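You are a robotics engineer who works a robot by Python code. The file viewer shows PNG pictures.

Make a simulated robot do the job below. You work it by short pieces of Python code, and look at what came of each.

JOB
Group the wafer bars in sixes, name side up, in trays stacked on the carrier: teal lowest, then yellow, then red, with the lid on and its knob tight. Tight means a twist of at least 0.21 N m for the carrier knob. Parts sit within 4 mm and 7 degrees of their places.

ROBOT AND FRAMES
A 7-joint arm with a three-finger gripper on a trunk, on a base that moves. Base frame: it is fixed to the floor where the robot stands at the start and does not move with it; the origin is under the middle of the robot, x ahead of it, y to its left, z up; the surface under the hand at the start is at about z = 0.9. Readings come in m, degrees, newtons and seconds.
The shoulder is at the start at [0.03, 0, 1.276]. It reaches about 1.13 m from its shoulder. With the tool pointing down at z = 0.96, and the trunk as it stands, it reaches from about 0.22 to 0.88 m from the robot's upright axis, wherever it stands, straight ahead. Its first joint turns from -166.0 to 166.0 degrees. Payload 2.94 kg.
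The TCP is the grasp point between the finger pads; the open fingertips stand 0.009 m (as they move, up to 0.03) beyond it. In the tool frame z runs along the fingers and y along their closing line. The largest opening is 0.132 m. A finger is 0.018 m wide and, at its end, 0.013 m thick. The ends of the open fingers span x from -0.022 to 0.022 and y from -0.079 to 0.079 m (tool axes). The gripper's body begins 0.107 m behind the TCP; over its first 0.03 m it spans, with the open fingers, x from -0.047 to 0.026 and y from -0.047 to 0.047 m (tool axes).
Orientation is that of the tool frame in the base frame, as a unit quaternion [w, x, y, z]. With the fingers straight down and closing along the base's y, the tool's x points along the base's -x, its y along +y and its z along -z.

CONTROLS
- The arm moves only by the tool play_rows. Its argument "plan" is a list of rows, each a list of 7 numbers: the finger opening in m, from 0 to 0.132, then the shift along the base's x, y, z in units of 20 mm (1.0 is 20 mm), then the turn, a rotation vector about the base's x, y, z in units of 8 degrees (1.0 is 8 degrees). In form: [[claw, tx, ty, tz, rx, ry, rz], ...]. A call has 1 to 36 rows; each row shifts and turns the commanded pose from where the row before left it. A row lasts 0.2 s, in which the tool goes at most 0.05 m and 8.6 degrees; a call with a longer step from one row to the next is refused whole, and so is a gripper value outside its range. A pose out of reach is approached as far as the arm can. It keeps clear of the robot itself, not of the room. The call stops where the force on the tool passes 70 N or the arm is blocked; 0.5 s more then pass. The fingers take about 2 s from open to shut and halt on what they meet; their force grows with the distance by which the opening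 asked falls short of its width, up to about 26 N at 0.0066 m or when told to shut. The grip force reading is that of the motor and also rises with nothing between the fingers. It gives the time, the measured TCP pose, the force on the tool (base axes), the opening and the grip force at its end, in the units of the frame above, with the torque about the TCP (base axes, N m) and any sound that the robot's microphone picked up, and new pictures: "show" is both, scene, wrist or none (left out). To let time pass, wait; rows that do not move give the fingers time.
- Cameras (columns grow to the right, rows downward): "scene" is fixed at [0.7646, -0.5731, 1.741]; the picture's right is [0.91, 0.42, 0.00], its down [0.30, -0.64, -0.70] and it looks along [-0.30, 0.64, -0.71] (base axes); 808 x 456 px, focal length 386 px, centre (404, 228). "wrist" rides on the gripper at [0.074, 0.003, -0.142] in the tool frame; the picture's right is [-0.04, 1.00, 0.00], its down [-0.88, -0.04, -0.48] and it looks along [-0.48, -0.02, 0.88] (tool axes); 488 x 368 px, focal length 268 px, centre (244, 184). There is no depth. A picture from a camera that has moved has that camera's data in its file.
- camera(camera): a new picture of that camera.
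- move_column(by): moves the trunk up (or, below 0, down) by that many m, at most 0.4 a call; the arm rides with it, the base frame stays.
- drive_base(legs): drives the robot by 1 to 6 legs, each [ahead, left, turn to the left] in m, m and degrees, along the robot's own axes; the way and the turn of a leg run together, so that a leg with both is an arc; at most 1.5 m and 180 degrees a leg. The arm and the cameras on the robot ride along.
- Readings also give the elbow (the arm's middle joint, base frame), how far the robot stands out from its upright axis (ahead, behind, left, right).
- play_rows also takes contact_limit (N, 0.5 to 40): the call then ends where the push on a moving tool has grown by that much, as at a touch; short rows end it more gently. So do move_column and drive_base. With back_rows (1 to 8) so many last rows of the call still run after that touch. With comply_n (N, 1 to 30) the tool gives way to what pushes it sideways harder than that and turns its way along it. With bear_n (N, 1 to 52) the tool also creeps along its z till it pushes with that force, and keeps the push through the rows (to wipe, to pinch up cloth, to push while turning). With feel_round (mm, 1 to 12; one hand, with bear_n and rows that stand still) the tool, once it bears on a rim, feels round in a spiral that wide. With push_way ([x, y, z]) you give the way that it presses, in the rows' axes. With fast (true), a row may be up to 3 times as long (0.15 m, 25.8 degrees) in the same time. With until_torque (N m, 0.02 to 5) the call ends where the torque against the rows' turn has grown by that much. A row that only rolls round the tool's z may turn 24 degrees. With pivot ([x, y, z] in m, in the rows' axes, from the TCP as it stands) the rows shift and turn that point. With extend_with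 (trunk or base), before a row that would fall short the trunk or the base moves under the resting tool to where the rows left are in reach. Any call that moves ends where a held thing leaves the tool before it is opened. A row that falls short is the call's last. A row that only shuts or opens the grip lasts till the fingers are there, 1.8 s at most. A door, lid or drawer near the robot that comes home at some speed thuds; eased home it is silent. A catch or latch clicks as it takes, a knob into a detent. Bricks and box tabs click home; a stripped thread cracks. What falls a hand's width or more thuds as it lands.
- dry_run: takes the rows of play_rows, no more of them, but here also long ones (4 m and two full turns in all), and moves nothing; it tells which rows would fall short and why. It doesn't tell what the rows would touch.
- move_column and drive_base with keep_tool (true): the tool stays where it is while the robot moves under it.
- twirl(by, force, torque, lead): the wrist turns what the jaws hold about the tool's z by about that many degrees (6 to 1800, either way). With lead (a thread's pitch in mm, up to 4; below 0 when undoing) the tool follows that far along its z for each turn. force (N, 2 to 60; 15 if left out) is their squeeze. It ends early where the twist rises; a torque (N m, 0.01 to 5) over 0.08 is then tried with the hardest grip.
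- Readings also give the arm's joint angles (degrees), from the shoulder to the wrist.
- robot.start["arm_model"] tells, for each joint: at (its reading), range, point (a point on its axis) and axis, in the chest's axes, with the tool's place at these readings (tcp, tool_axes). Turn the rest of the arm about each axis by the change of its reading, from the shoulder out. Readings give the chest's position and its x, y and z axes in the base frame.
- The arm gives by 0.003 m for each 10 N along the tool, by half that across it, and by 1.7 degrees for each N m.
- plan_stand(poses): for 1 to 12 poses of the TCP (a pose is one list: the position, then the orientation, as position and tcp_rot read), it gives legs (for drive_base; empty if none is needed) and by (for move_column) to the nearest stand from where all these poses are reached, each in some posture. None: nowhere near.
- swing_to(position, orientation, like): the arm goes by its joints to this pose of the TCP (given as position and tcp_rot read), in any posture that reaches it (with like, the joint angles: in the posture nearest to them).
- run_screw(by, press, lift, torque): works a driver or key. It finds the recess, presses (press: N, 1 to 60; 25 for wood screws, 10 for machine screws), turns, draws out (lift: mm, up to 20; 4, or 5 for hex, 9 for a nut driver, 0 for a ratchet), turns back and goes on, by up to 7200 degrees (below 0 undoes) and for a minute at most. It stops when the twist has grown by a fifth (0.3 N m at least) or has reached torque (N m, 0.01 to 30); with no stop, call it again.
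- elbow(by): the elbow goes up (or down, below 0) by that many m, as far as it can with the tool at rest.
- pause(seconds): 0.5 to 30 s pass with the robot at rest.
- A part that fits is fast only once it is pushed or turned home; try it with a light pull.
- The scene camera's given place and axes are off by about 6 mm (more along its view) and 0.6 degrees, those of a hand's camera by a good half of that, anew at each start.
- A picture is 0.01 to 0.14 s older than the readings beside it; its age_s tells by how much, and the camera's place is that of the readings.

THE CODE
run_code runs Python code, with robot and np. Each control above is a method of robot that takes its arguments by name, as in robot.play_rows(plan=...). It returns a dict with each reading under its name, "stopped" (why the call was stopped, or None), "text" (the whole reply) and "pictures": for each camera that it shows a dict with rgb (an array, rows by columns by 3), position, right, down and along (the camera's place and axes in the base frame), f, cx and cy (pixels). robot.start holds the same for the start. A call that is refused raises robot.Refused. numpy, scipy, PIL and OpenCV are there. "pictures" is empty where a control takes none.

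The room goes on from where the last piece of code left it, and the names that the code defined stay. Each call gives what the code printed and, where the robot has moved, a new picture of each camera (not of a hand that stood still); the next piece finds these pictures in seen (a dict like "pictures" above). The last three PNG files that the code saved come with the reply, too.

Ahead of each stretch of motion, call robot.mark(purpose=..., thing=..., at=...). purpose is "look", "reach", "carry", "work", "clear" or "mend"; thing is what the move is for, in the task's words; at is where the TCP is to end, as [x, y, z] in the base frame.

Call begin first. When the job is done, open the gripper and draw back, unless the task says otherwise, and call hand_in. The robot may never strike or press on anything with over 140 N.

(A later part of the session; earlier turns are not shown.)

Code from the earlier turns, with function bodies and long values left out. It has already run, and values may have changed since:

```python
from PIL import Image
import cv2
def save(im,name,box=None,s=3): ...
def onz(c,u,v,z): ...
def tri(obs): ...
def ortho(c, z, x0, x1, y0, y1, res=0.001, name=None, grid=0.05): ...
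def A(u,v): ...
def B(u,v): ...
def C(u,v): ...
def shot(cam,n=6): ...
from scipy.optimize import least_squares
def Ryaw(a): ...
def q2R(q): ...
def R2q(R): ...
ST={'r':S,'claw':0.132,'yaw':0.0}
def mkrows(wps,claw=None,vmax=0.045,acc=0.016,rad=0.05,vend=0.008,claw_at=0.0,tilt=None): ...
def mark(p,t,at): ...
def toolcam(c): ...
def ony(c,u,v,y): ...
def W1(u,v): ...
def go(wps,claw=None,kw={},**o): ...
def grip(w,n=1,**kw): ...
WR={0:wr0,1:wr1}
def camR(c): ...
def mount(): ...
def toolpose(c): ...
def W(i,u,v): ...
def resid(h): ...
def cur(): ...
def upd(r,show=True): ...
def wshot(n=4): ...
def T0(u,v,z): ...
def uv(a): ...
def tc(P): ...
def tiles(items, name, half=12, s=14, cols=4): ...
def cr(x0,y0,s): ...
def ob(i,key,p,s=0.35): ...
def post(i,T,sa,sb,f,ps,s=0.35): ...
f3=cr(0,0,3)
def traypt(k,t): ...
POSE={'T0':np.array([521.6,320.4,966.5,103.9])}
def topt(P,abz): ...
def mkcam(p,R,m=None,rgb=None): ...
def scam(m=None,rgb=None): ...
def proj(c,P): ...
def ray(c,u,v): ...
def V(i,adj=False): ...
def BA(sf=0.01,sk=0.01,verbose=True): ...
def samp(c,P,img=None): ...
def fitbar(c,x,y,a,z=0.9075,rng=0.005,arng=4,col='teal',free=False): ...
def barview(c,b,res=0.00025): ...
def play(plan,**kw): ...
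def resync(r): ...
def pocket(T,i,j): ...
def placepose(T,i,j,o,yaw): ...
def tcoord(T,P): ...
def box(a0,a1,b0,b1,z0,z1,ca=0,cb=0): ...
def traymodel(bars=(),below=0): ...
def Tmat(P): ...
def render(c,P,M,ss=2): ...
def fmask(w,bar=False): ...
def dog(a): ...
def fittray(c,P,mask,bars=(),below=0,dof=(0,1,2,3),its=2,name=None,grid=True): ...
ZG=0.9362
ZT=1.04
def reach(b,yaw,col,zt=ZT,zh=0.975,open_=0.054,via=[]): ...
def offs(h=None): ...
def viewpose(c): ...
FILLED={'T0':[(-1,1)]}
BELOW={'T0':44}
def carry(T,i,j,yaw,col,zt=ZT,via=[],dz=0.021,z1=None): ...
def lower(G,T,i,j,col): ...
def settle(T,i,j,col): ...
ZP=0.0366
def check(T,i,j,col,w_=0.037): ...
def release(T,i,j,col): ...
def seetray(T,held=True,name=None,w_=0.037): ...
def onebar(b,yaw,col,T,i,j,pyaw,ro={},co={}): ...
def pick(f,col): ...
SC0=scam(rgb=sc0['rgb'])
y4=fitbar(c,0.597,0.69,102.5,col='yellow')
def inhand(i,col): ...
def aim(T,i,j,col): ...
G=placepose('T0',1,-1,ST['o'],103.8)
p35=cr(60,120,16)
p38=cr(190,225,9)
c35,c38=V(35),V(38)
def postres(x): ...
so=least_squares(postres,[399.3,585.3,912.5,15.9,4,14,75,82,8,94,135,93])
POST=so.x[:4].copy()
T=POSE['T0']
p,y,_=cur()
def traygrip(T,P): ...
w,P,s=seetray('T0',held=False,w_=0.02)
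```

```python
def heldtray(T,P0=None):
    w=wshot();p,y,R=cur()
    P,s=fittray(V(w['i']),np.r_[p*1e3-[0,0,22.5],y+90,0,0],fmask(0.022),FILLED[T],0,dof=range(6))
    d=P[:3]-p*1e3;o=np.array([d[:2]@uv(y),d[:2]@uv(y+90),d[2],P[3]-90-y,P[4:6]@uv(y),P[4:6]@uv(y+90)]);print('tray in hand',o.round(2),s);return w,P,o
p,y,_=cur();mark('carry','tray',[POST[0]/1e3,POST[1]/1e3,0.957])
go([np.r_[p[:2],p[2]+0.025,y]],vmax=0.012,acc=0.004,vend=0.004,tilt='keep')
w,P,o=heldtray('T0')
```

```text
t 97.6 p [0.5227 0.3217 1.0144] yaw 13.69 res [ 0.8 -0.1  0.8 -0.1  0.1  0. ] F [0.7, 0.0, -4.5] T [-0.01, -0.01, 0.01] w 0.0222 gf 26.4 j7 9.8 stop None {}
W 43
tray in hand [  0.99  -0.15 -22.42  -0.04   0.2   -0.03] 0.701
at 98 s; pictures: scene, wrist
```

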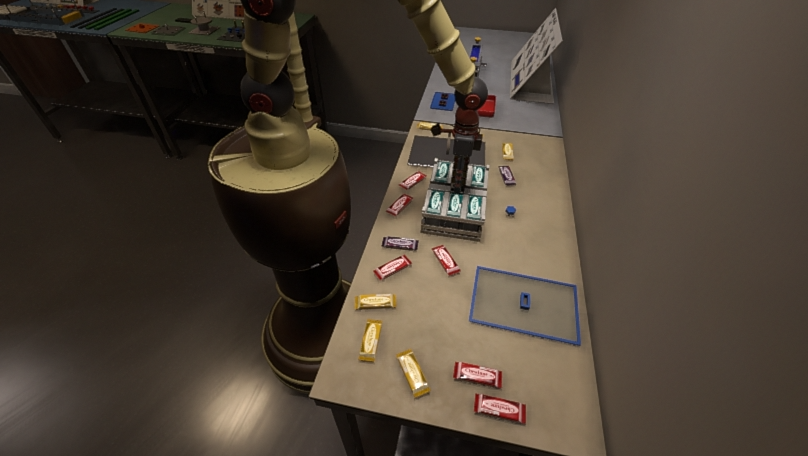

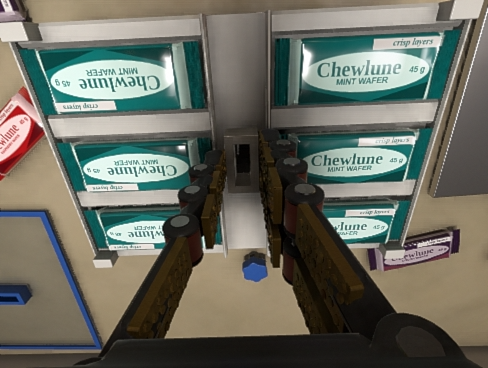

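```python
CY=106.1
def overpost(o,z):
    y=CY-o[3];return np.r_[(POST[:2]-uv(y)*o[0]-uv(y+90)*o[1])/1e3,z,y]
def slotview(w,name='a.png'):
    c=V(w['i']);a=c['rgb'][115:205,212:275].astype(float);a=np.clip(255*(a/150)**0.7,0,255).astype(np.uint8);a=cv2.resize(a,None,fx=12,fy=12,interpolation=cv2.INTER_CUBIC);b=a.copy()
    for r_,z in((2.5,93.7),(4,92.2)):
        q=(proj(c,np.array([topt(POST,(r_*np.cos(t),r_*np.sin(t),z)) for t in np.linspace(0,6.283,30)]))-(212,115))*12;cv2.polylines(b,[q.round().astype(np.int32)],True,(255,0,255),1)
    q=(proj(c,np.array([topt(POST,(sa*4.5,sb*10,84)) for sa,sb in[(1,1),(1,-1),(-1,-1),(-1,1)]]))-(212,115))*12;cv2.polylines(b,[q.round().astype(np.int32)],True,(0,255,0),1)
    Image.fromarray(np.hstack([a,b])).save(name)
p,y,_=cur()
go([np.r_[p[:2],1.078,y],overpost(o,1.078),overpost(o,1.056)],vmax=0.035,acc=0.007,vend=0.002,rad=[0.04,0.015])
w,P,o=heldtray('T0');slotview(w)
```

```text
t 101.8 p [0.3988 0.5837 1.056 ] yaw 106.10 res [-0.7 -0.7  0.1 -0.2 -0.1 -0.2] F [-0.3, -0.5, -5.6] T [0.0, -0.01, 0.0] w 0.0222 gf 26.1 j7 -53.0 stop None {}
W 44
tray in hand [  1.05  -0.12 -22.43  -0.19   0.85  -0.43] 0.636
at 102 s; pictures: scene, wrist, a.png
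```

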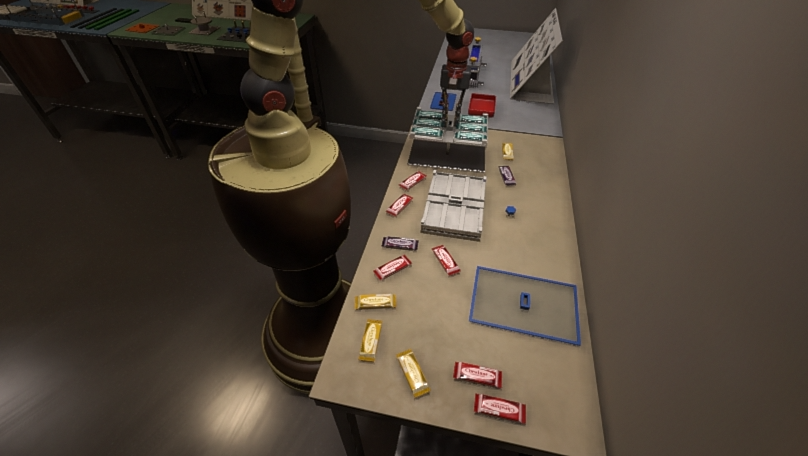

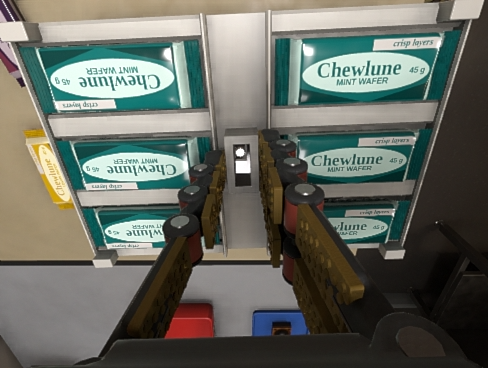

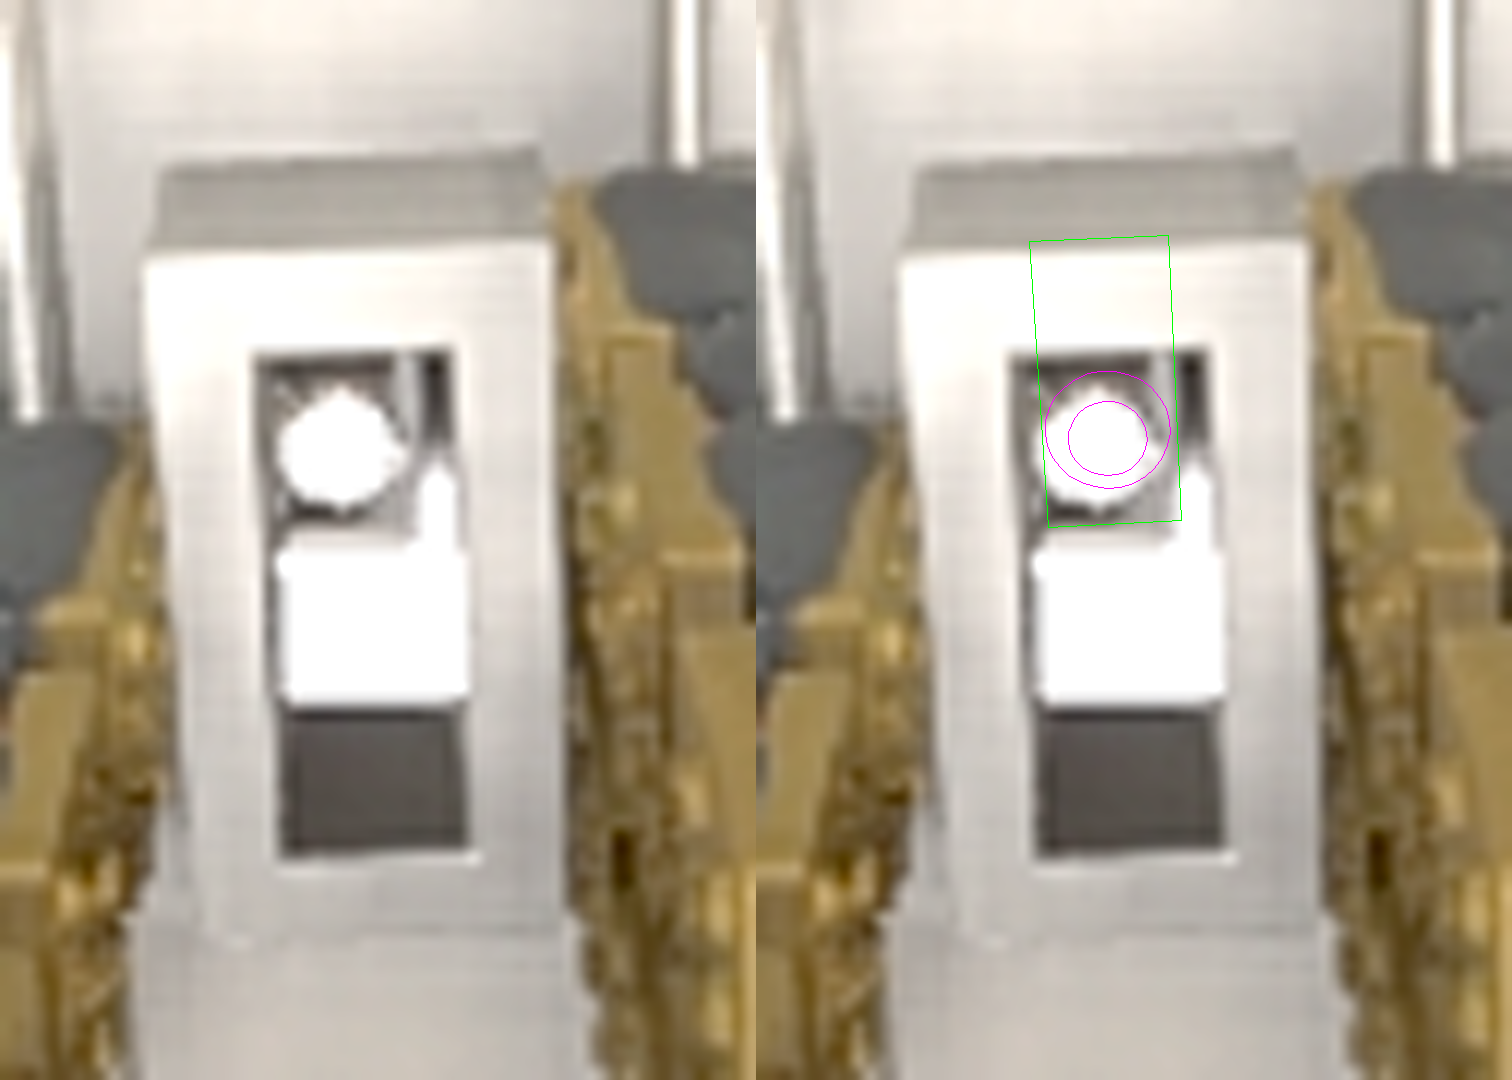

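```python
st=onz(V(w['i']),212+340/12,115+450/12,1.0065);d=st[:2]-P[:2]/1e3;print(st,d)
p,y,_=cur();xy=p[:2]+d*0.8
r=go([np.r_[xy,1.053,y],np.r_[xy,1.026,y]],vmax=0.003,acc=0.002,vend=0.002,rad=0.002,tilt='keep',kw=dict(contact_limit=5))
w,P,o=heldtray('T0');slotview(w)
```

```text
[0.3997 0.5861 1.0065] [0.001  0.0014]
t 104.3 p [0.4001 0.5851 1.0259] yaw 106.08 res [ 0.6  0.4 -0.1 -0.2  0.2 -0.1] F [-4.0, -1.0, -4.1] T [-0.02, 0.11, 0.04] w 0.0222 gf 26.0 j7 -53.5 stop None {}
W 45
tray in hand [  0.8    0.03 -22.28  -0.11   0.85  -0.39] 0.626
at 104 s; pictures: scene, wrist, a.png
```

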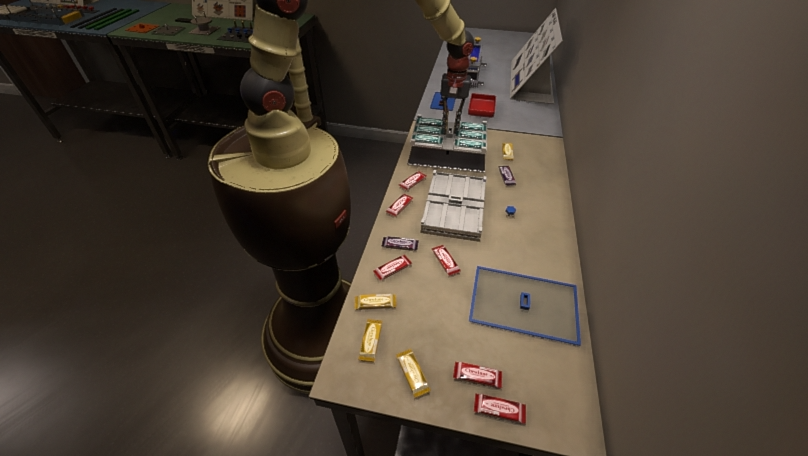

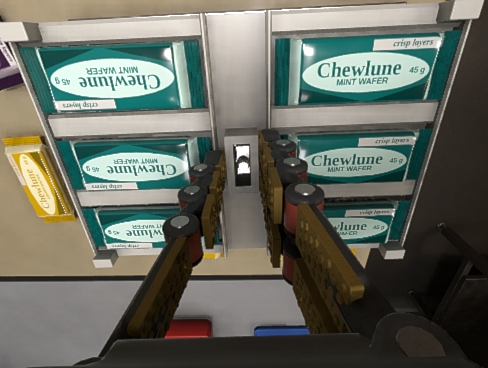

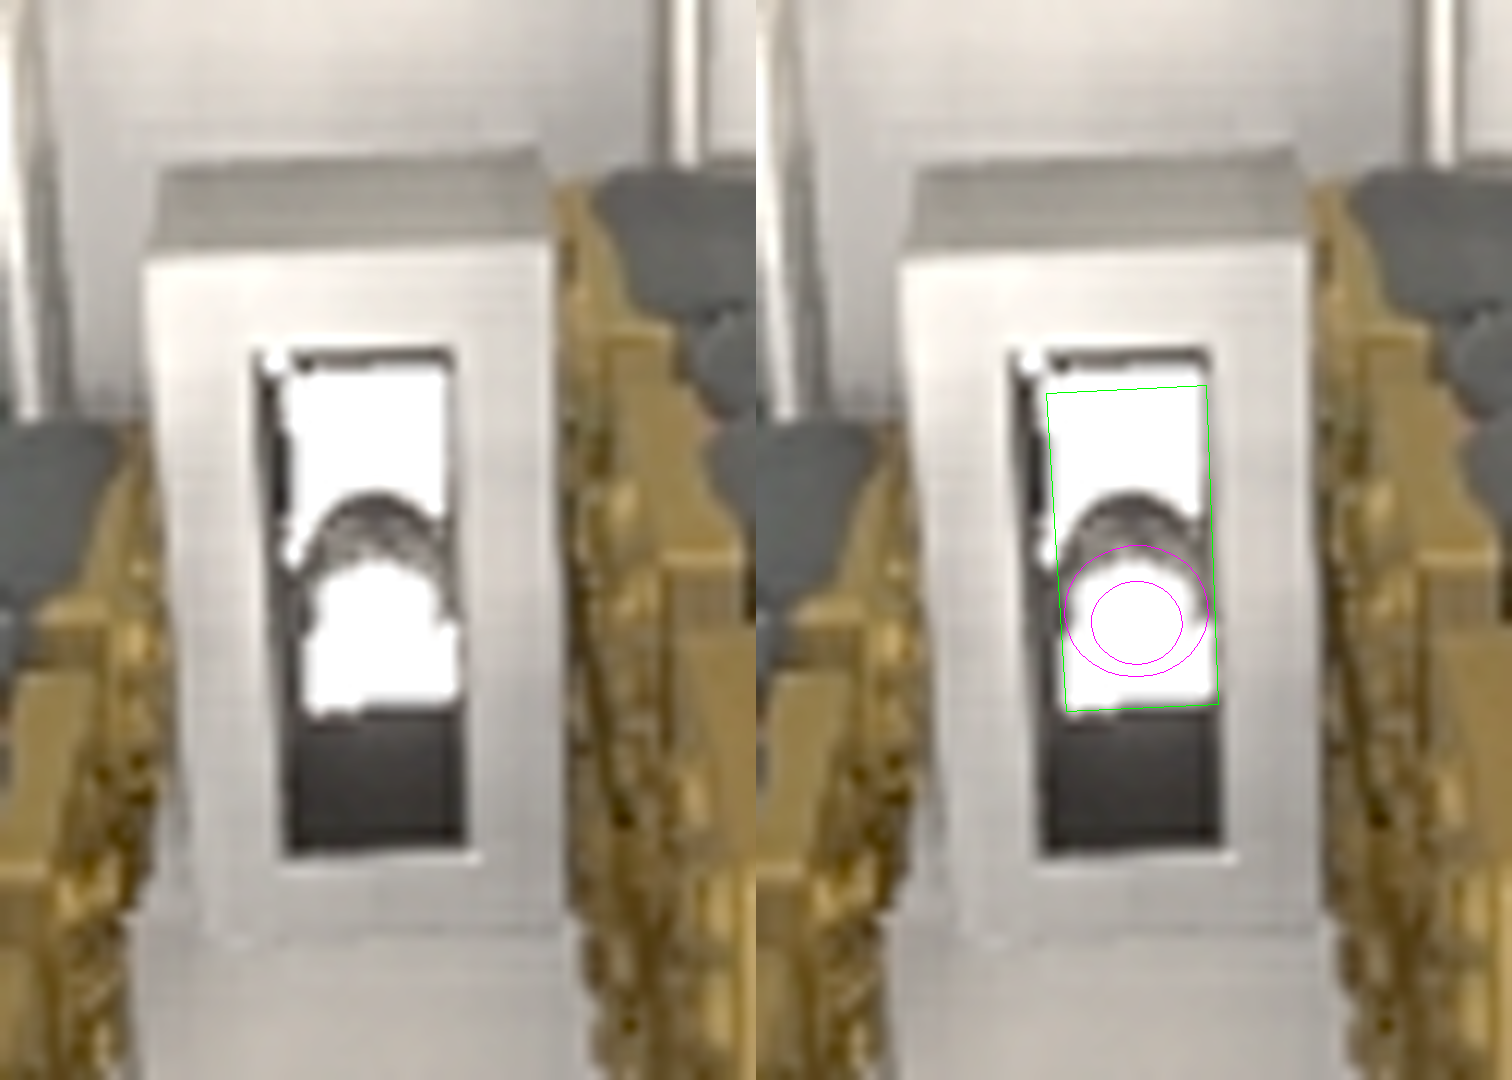

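```python
p,y,_=cur();xy=p[:2]-0.001*uv(16)
r=go([np.r_[xy,1.020,y],np.r_[xy,0.955,y]],vmax=0.005,acc=0.002,vend=0.001,rad=0.002,tilt='keep',kw=dict(contact_limit=7))
w,P,o=heldtray('T0');print(P)
```

```text
t 108.0 p [0.3992 0.5853 0.956 ] yaw 106.06 res [ 0.1  0.7  1.8 -0.2 -0.4 -0.1] F [1.3, -3.4, -0.8] T [-0.13, -0.3, -0.03] w 0.0222 gf 25.6 j7 -52.3 stop None {}
W 46
tray in hand [  1.02  -0.07 -22.36  -0.18   0.57  -0.16] 0.714
[398.9812 586.3065 933.5918 195.8799  -0.0048   0.5942]
at 108 s; pictures: scene, wrist
```

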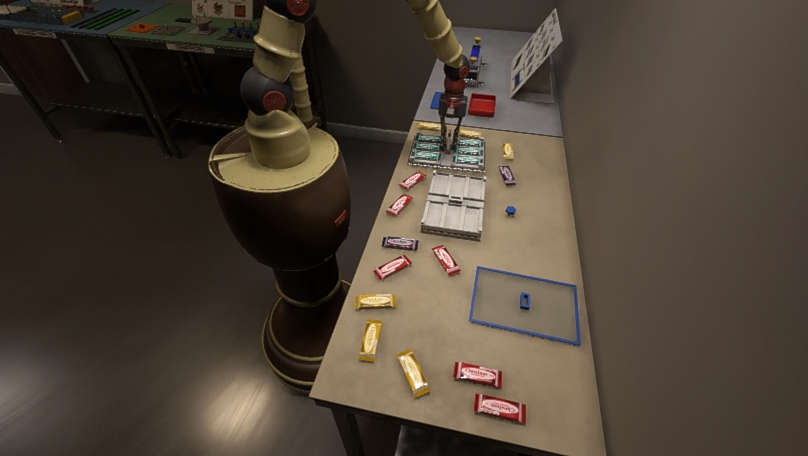

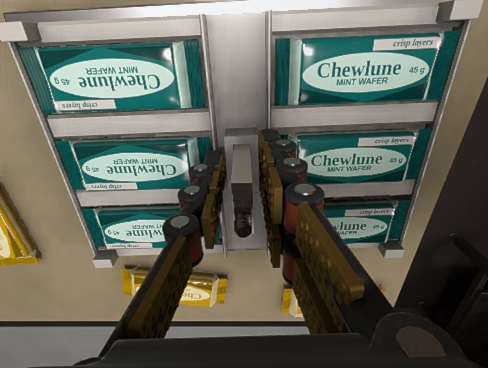

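```python
p,y,_=cur();mark('clear','tray',[p[0],p[1],1.06]);grip(0.034)
POSE['C0']=np.array([399.2,585.3,934.5,196.]);FILLED['C0']=list(FILLED['T0']);BELOW['C0']=0
w,P,s=seetray('C0',held=False,name='c.png',w_=0.034)
POSE['T1']=np.array([522.4,321.6,944.3,103.7]);FILLED['T1']=[];BELOW['T1']=22
p,y,_=cur();b=y4;mark('reach','yellow wafer bar',[b[0],b[1],ZG])
go([np.r_[p[:2],1.075,y],np.r_[b[:2],1.04,b[2]],np.r_[b[:2],0.975,b[2]]],claw=0.054,claw_at=0.1,rad=[0.025,0.05],vend=0.004)
w=wshot();f=fitbar(V(w['i']),*b[:3],col='yellow',rng=0.01);print(f);Image.fromarray(barview(V(w['i']),f)).save('a.png')
```

```text
t 109.3 p [0.3993 0.5857 0.9566] yaw 106.04 res [ 0.1  0.6  1.3 -0.2 -0.3 -0.1] F [-0.21, -1.48, -0.93] T [-0.04, -0.02, 0.01] w 0.0338 gf 0.0 j7 -52.4 stop None {}
W 47
tray [398.91 585.45 934.01 195.86  -0.01   0.45] 0.704
t 112.7 p [0.5974 0.6952 0.9746] yaw 107.51 res [-0.2 -2.  -0.8  0.3 -0.2  0.1] F [-0.9, 0.5, -0.6] T [0.0, -0.03, 0.02] w 0.0538 gf 0.0 j7 -61.1 stop None {}
W 48
[  0.5955   0.6992 107.1113   0.9075   0.3255]
at 113 s; pictures: scene, wrist, c.png, a.png
```

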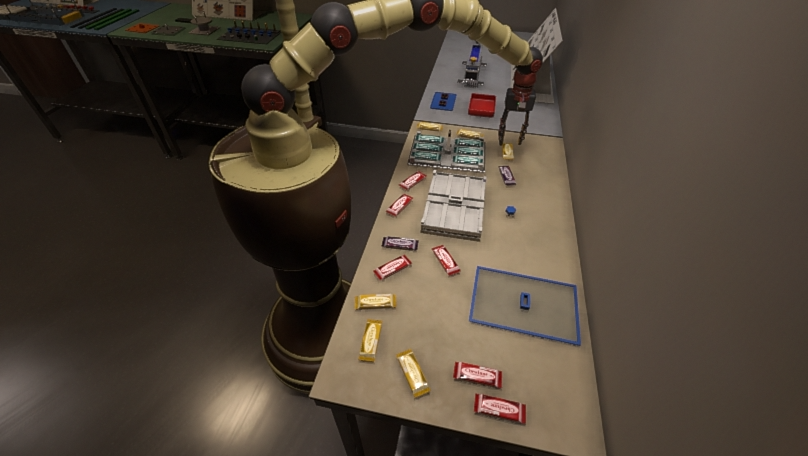

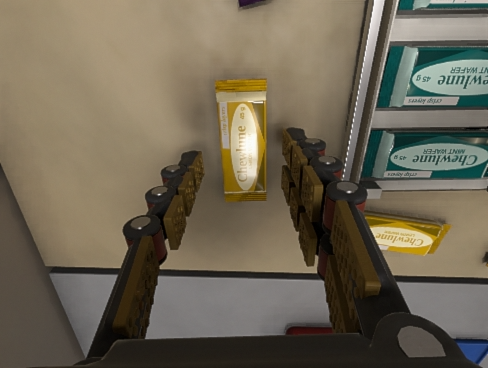

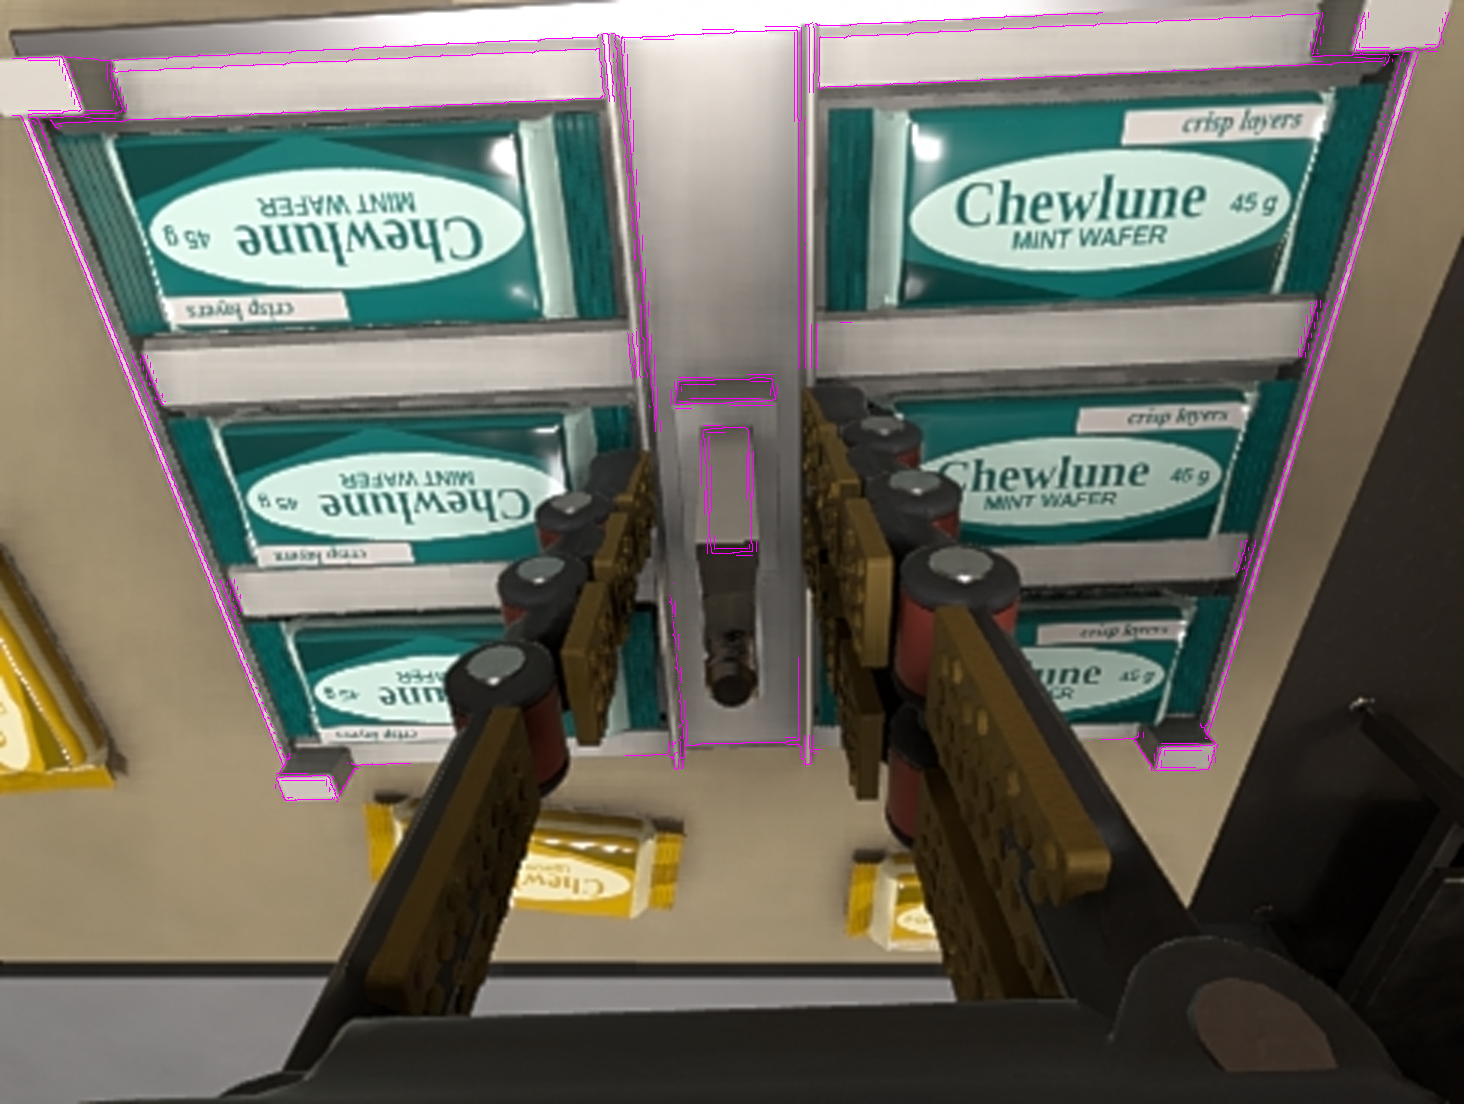

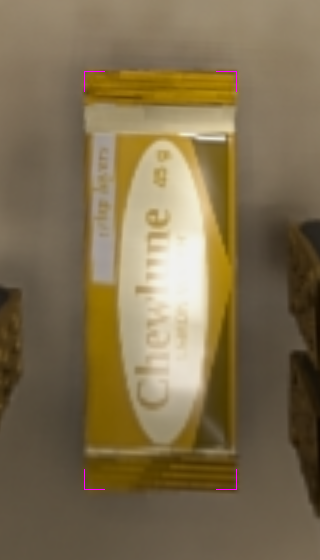

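```python
f[:2]=f[:2]*.7+y4[:2]*.3
if pick(f,'yellow'):
    G=carry('T1',1,1,104,'yellow',zt=1.018);print(POSE['T1'])
    print(fittray(V(len(WR)-1),POSE['T1'],fmask(.037,True),(),22,name='a.png'))
```

```text
t 114.1 p [0.5961 0.6981 0.9359] yaw 107.11 res [-0.1 -0.4 -0.8  0.1 -0.  -0. ] F [-0.4, -0.5, 0.1] T [-0.02, -0.05, -0.02] w 0.0538 gf 0.0 j7 -60.4 stop None {}
t 115.6 p [0.5957 0.6987 0.9358] yaw 107.10 res [-0.6  0.9 -0.  -0.1  0.  -0. ] F [-0.11, -0.01, -0.07] T [-0.02, 0.01, 0.0] w 0.037 gf 9.8 j7 -60.3 stop None {}
W 49
in hand [-0.0006 -0.0001 -0.2598]
t 119.0 p [0.5604 0.4063 0.9844] yaw 103.99 res [ 1.8 -0.5  0.4  0.1  0.1  0.2] F [0.8, -0.7, -0.8] T [0.0, -0.01, 0.0] w 0.037 gf 10.1 j7 -75.2 stop None {}
W 50
tray [520.86 322.98 945.59 103.53  -0.44  -0.47] 0.826
in hand [-0.0002 -0.0001 -0.0941]
delta [ -1.6487   0.7774 -20.402   -0.1981]
[522.0928 321.8764 944.3    103.6668]
(array([520.7054, 322.8634, 944.2844, 103.457 ]), np.float64(0.807))
at 119 s; pictures: scene, wrist, a.png
```

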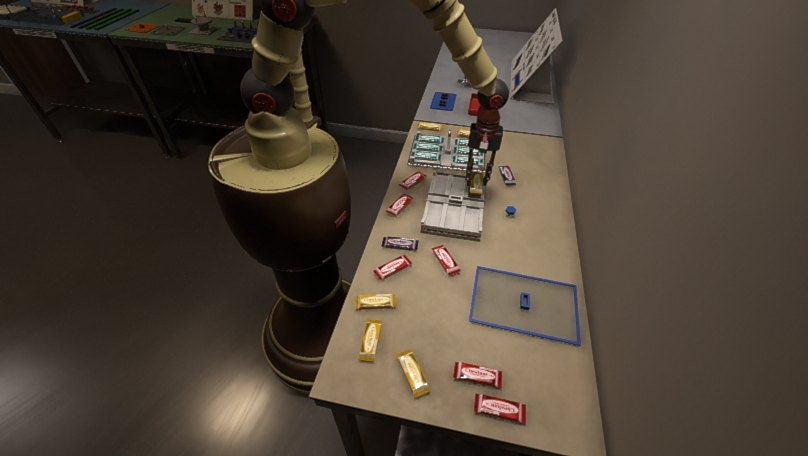

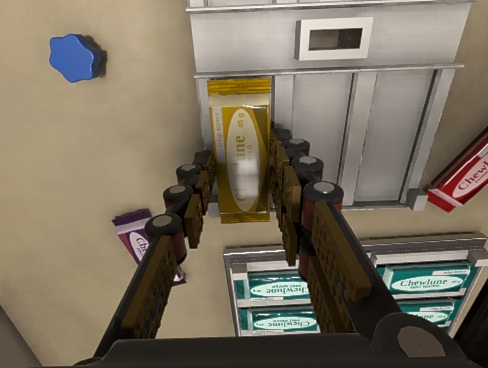

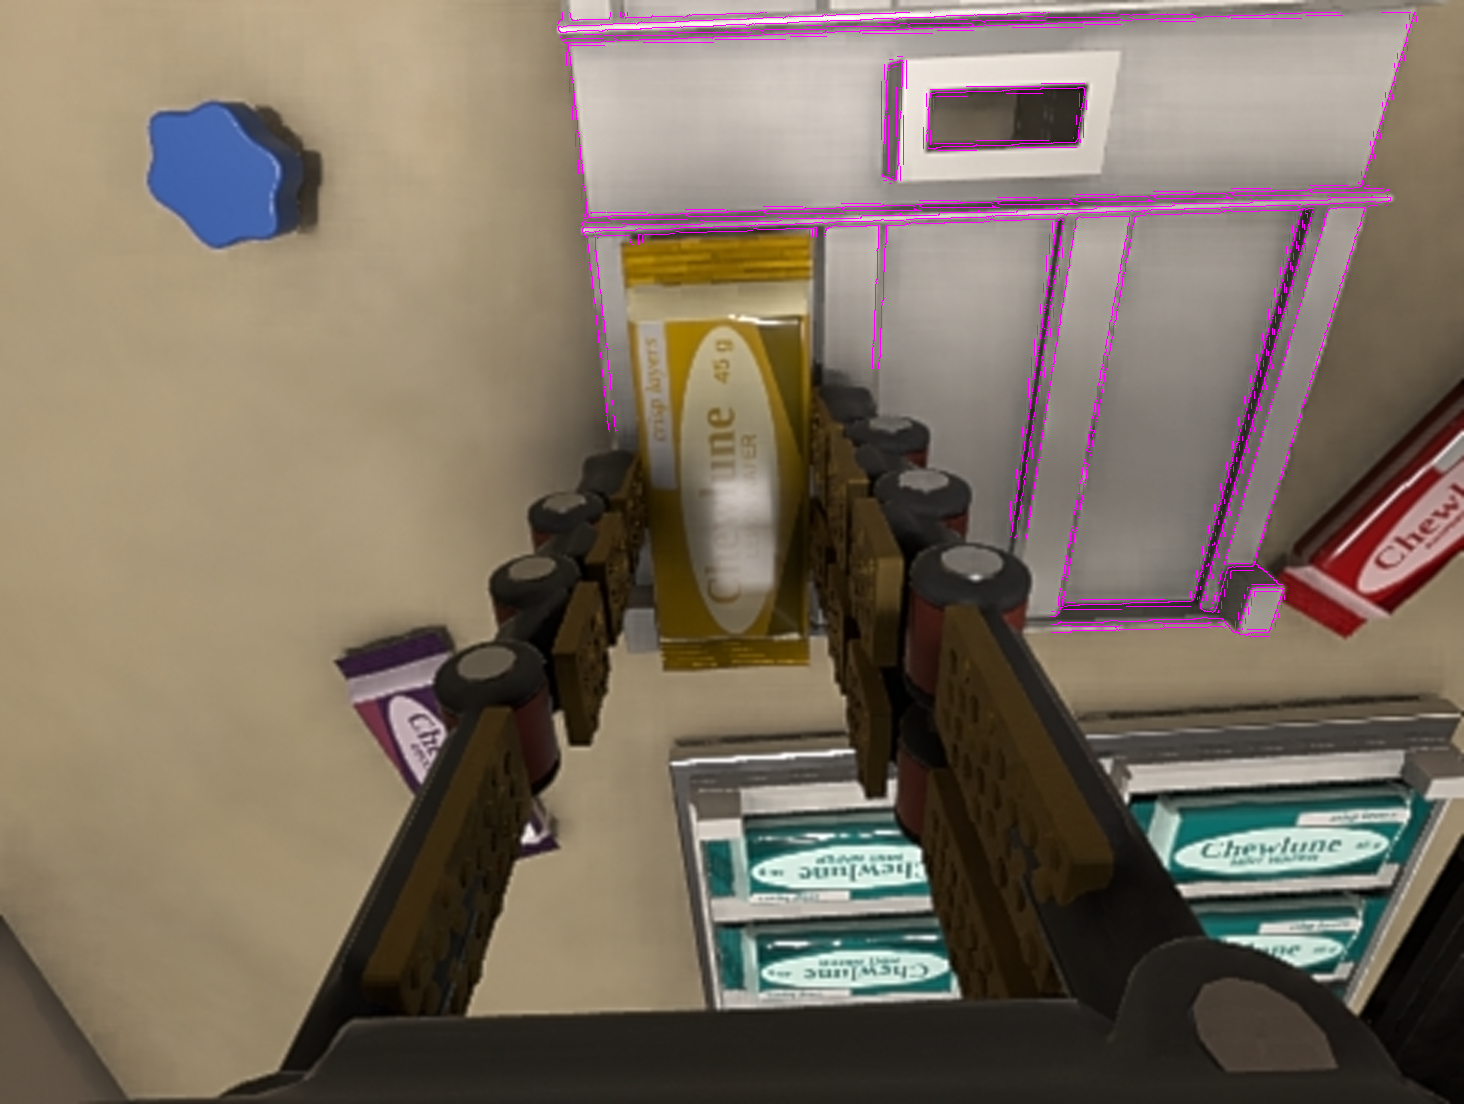

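```python
POSE['T1'][:2]+=0.8*uv(104);G[:2]+=0.0007*uv(104)
if lower(G,'T1',1,1,'yellow'):release('T1',1,1,'yellow')
y5=fitbar(V(38),0.434,0.745,7,col='yellow',rng=0.008);print(y5,fitbar(V(48),0.434,0.745,7,col='yellow',rng=0.008))
c=V(35);a_,b_=onz(c,342/3,50/3,.9075),onz(c,667/3,144/3,.9075);an=np.degrees(np.arctan2(*(b_-a_)[1::-1]));print((a_+b_)[:2]/2+uv(an+90)*0.019,an)
c=V(38);a_,b_=onz(c,*p38(783,853),.9075),onz(c,*p38(778,975),.9075);print(a_,b_,(a_+b_)[:2]/2-uv(13)*0.052)
```

```text
t 120.7 p [0.5586 0.4081 0.9637] yaw 103.77 res [-0.   0.6 -0.7  0.1  0.1 -0.1] F [0.1, 0.0, -1.1] T [-0.02, 0.03, 0.01] w 0.037 gf 9.9 j7 -74.3 stop None {}
W 51
tray [523.14 321.97 945.78 103.79  -0.32  -0.07] 0.803
bar in pocket error [ 1.3 -0.9 -1.2] in hand [-0.0005  0.0005  0.2591]
t 121.4 p [0.5587 0.4083 0.9634] yaw 103.77 res [ 0.2  0.3 -0.6  0.   0.2 -0. ] F [0.14, 0.01, -0.31] T [0.02, 0.01, -0.02] w 0.0437 gf 0.0 j7 -74.3 stop None {}
W 52
[0.4315 0.742  6.0481 0.9075 0.2315] [0.43   0.7491 6.3617 0.9075 0.1541]
[0.4272 0.7428] 7.759889148840556
[0.3225 0.7196 0.9075] [0.3138 0.7572 0.9075] [0.2675 0.7267]
at 121 s; pictures: scene, wrist, b.png
```

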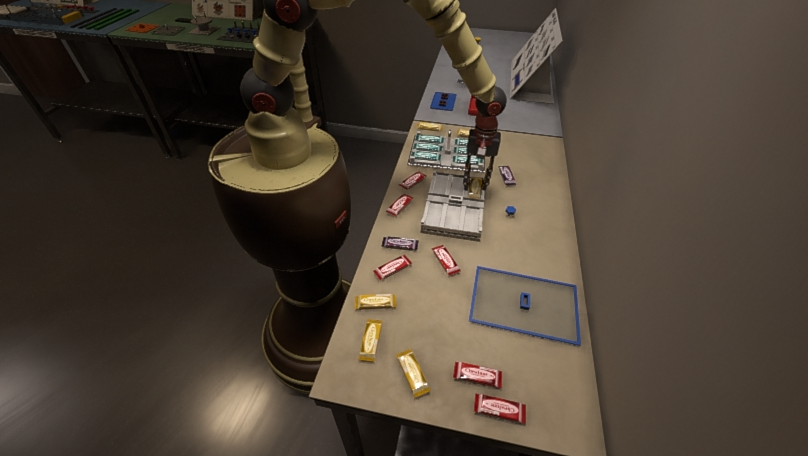

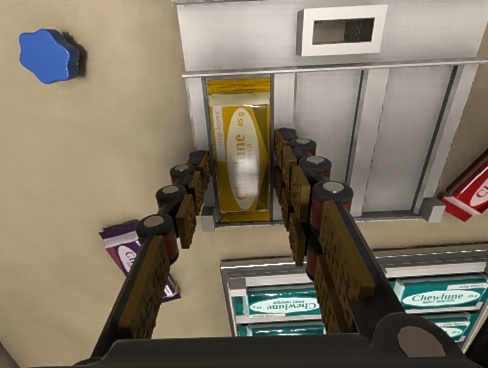

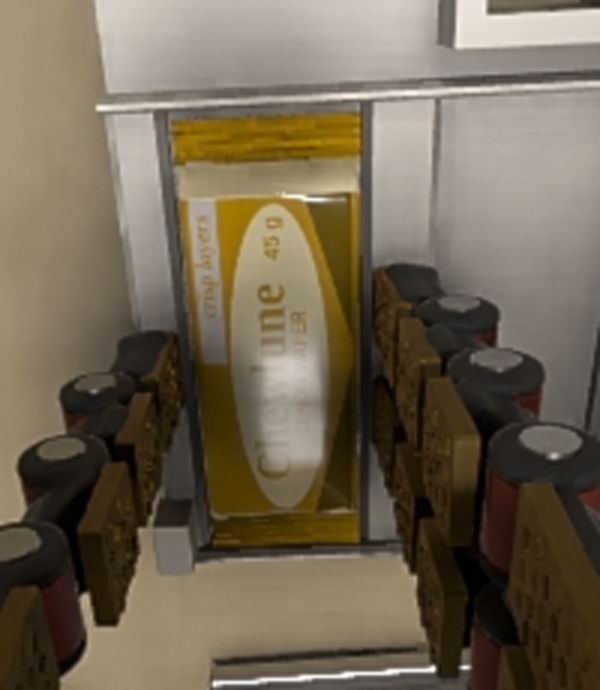

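```python
def reach(b,yaw,col,zt=ZT,zh=0.975,open_=0.054,via=[],z2=None):
    p,y,_=cur();mark('reach',col+' wafer bar',[b[0],b[1],ZG])
    go([np.r_[p[:2],max(zt,p[2]+0.03),y]]+via+[np.r_[b[:2],z2 or max(zh+0.02,zt-0.02),yaw],np.r_[b[:2],zh,yaw]],claw=open_,claw_at=0.15,rad=[0.03]+[0.08]*len(via)+[0.04],vend=0.004)
    w=wshot();f=fitbar(V(w['i']),b[0],b[1],yaw,col=col,rng=0.012,arng=7);print('bar',f)
    Image.fromarray(np.hstack([cv2.resize(w['rgb'],(743,560)),barview(V(w['i']),f)[:560]])).save('a.png');return f
f=reach((0.431,0.743),6.5,'yellow',zt=1.06,z2=1.06,open_=0.05)
print(tcoord('C0',f))
```

```text
t 125.8 p [0.4309 0.7425 0.9752] yaw 6.51 res [-0.1 -0.8  0.3  0.2  0.   0.1] F [-0.2, -0.2, -0.2] T [0.03, 0.02, -0.01] w 0.0502 gf 0.1 j7 52.1 stop None {}
W 53
bar [0.4327 0.7465 6.087  0.9075 0.2579]
[-76.6 145.8]
at 126 s; pictures: scene, wrist, a.png
```

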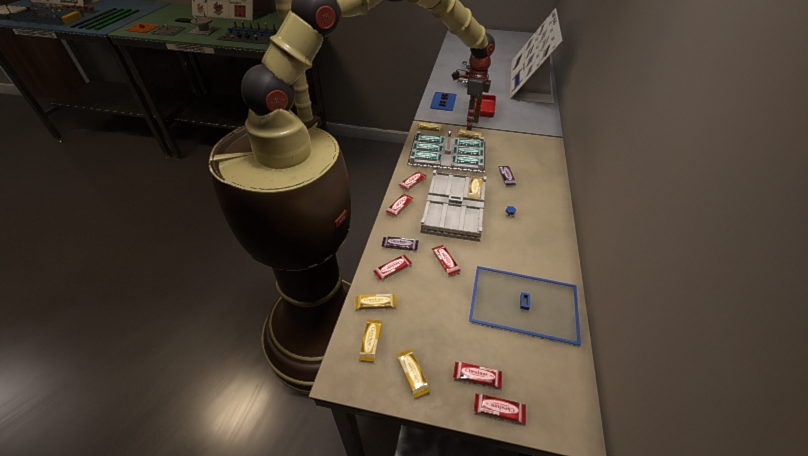

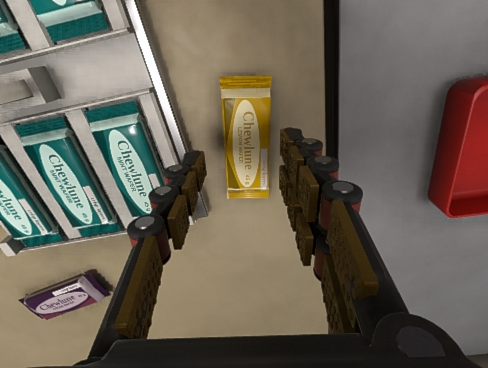

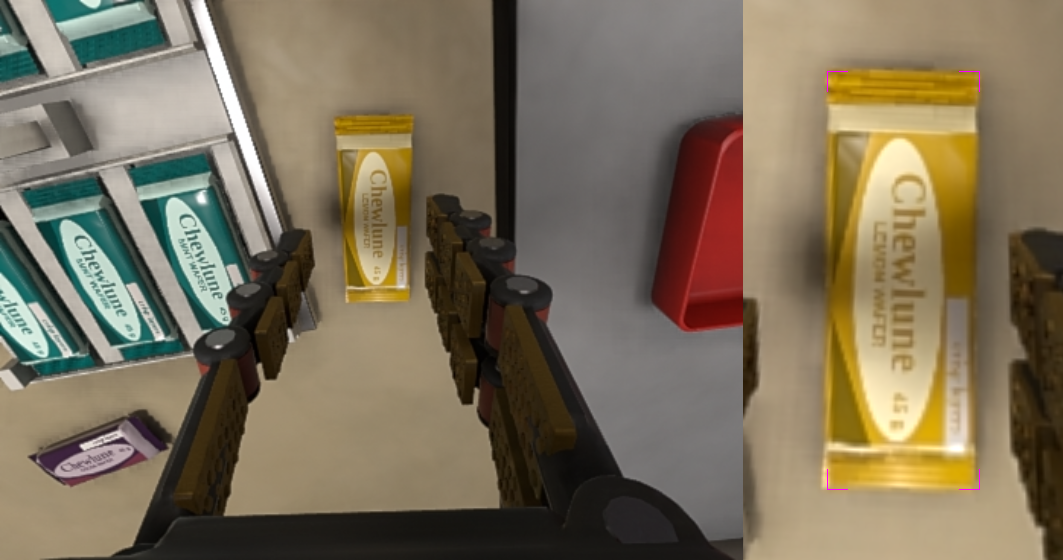

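```python
f[:2]=f[:2]*.7+np.array([0.431,0.743])*.3
if pick(f,'yellow'):
    G=carry('T1',1,0,-76,'yellow',zt=1.062)
    if ST['s']>0.55 and lower(G,'T1',1,0,'yellow'):release('T1',1,0,'yellow')
```

```text
t 127.9 p [0.4319 0.7454 0.9363] yaw 6.06 res [-0.4 -0.1  0.1  0.3 -0.  -0.1] F [0.1, -0.1, -0.3] T [0.01, -0.02, 0.0] w 0.0502 gf 0.1 j7 52.6 stop None {}
t 129.1 p [0.432  0.7455 0.9362] yaw 6.04 res [ 0.1  0.1 -0.2  0.1  0.1 -0.1] F [0.16, -0.14, -0.11] T [0.03, -0.04, 0.01] w 0.0368 gf 9.9 j7 52.5 stop None {}
W 54
in hand [ 0.0017 -0.0001 -0.0059]
t 133.1 p [0.5035 0.3952 0.9837] yaw -76.28 res [-1.7 -0.1 -1.2 -0.   0.1  0. ] F [-0.7, 0.0, 0.1] T [0.0, -0.01, 0.0] w 0.0368 gf 10.2 j7 108.0 stop None {}
W 55
tray [523.93 321.94 944.77 103.72   0.24  -0.35] 0.779
in hand [0.0011 0.0006 0.1301]
delta [  1.7012  -0.095  -19.7584   0.001 ]
t 134.7 p [0.5049 0.3949 0.964 ] yaw -76.27 res [-0.5 -0.3  0.2  0.1 -0.2  0. ] F [-0.2, 0.2, -0.7] T [0.01, 0.01, -0.02] w 0.0368 gf 9.4 j7 107.9 stop None {}
W 56
tray [521.17 321.22 943.46 103.69  -0.    -0.24] 0.801
bar in pocket error [0.4 1.5 1.1] in hand [ 0.0001 -0.0004 -0.712 ]
t 135.7 p [0.5054 0.3949 0.964 ] yaw -76.26 res [ 0.8  0.   0.1  0.  -0.1  0. ] F [0.05, -0.26, -0.29] T [0.02, -0.01, 0.0] w 0.0437 gf 0.1 j7 107.9 stop None {}
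W 57
at 136 s; pictures: scene, wrist, b.png
```

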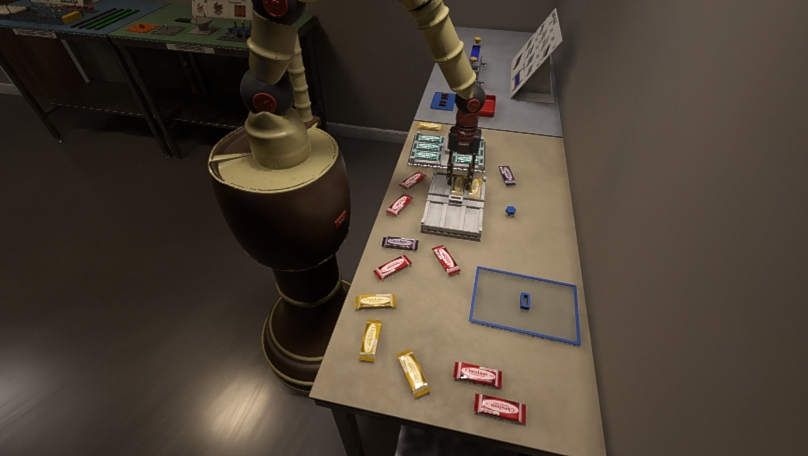

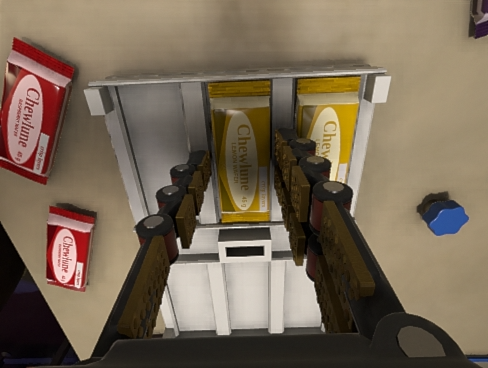

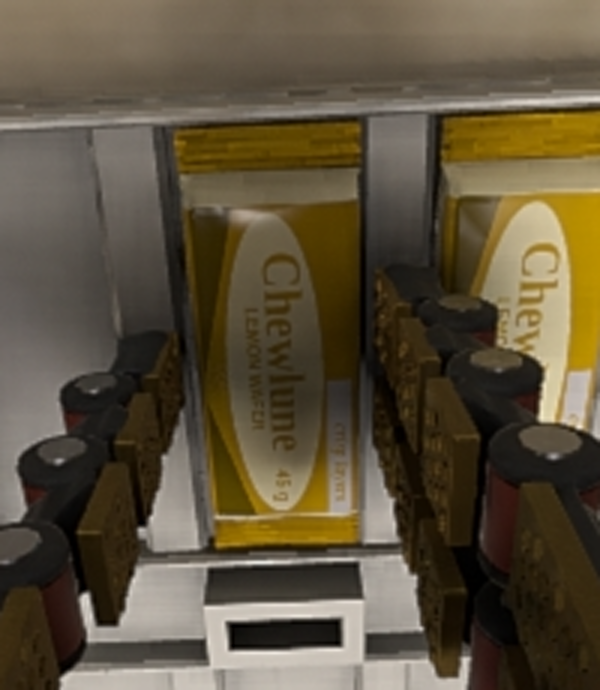

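```python
def aim(T,i,j,col):
    w,P,s=seetray(T);o,im=inhand(w['i'],col);print('in hand',o)
    if np.all(np.abs(o-ST['o'])<[.0018,.0012,1.5]):o=ST['o']
    else: print('MOVED IN HAND?');ST['s']=0
    small=np.linalg.norm(P[:2]-POSE[T][:2])<3.2 and abs(P[3]-POSE[T][3])<0.8
    if s>0.55:POSE[T][[0,1,3]]+=(P[[0,1,3]]-POSE[T][[0,1,3]])*(0.2 if small else 0.85)
    R,t=Tmat(P);Q=(R@[73.3*i,56*j,-17.1]+t)/1e3;Q=0.2*Q+0.8*pocket(T,i,j);a=P[3]+180*np.round((cur()[1]-P[3])/180);y=a-o[2]
    G=np.r_[Q[:2]-uv(y)*o[0]-uv(y+90)*o[1],Q[2]+ZP,y];d=G[:2]-cur()[0][:2];n=np.linalg.norm(d)
    G[:2]-=d/n*min(0.6*n,0.0012)
    print('delta',(G-np.r_[cur()[0],cur()[1]])*[1e3,1e3,1e3,1])
    return G
print(onebar((0.268,0.7267),13,'yellow','T1',1,-1,-76,ro=dict(zt=1.07,z2=1.07,open_=0.052),co=dict(zt=1.075)))
Y=[fitbar(V(0),*g,col='yellow',rng=0.008,arng=6) for g in[(0.463,-0.10,27),(0.625,-0.228,-42)]]
Y2=[fitbar(SC0,*g,col='yellow',rng=0.008,arng=6) for g in[(0.463,-0.10,27),(0.625,-0.228,-42),(0.503,-0.198,107)]];print(Y,Y2)
```

```text
t 139.9 p [0.2686 0.7264 0.9745] yaw 12.99 res [ 0.9 -0.5 -1.2  0.1  0.2 -0.1] F [-0.3, -0.3, -0.7] T [0.0, -0.02, 0.0] w 0.0516 gf 0.0 j7 56.8 stop None {}
W 58
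bar [ 0.2687  0.7282 12.7129  0.9075  0.236 ]
t 141.4 p [0.2684 0.7284 0.9361] yaw 12.66 res [-0.5  0.3 -0.2  0.   0.1 -0.3] F [-0.4, -0.2, 0.1] T [0.02, 0.02, 0.0] w 0.0516 gf 0.1 j7 57.9 stop None {}
t 142.5 p [0.2685 0.7282 0.9364] yaw 12.61 res [ 0.2 -0.3  0.5  0.   0.2 -0.2] F [0.02, 0.0, 0.14] T [-0.02, -0.01, -0.03] w 0.0367 gf 10.1 j7 57.8 stop None {}
W 59
in hand [ 0.0011 -0.0003 -0.1124]
t 146.8 p [0.4498 0.3804 0.984 ] yaw -76.21 res [-0.8 -0.9 -0.4  0.3 -0.1 -0.2] F [0.4, 0.4, 0.1] T [0.03, -0.01, 0.02] w 0.0367 gf 9.6 j7 109.4 stop None {}
W 60
tray [522.77 322.09 943.75 103.74  -0.1    0.02] 0.767
in hand [ 0.0013 -0.0006  0.5304]
delta [  0.306    0.2552 -20.3365   0.0667]
t 148.2 p [0.4504 0.3814 0.9641] yaw -76.17 res [ 0.5  1.   1.1  0.2 -0.1 -0.1] F [0.2, -0.3, 0.3] T [0.0, 0.02, -0.01] w 0.0367 gf 9.7 j7 109.5 stop None {}
W 61
tray [522.3  321.07 942.91 103.74   0.03  -0.07] 0.816
bar in pocket error [1.1 0.2 1.8] in hand [ 0.0006 -0.0006 -0.1291]
t 149.0 p [0.4504 0.3818 0.9643] yaw -76.18 res [ 0.   0.7  0.4  0.2 -0.1 -0.1] F [0.46, -0.15, -0.27] T [-0.01, 0.02, -0.01] w 0.0436 gf 0.1 j7 109.6 stop None {}
W 62
True
[array([ 0.4606, -0.0982, 28.9585,  0.9075,  0.3398]), array([  0.6188,  -0.2233, -42.0166,   0.9075,   0.2214])] [array([ 0.4653, -0.1   , 27.8902,  0.9075,  0.1833]), array([  0.6243,  -0.2246, -41.136 ,   0.9075,   0.2227]), array([  0.5042,  -0.1962, 107.3172,   0.9075,   0.2093])]
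at 149 s; pictures: scene, wrist, a.png, b.png
```

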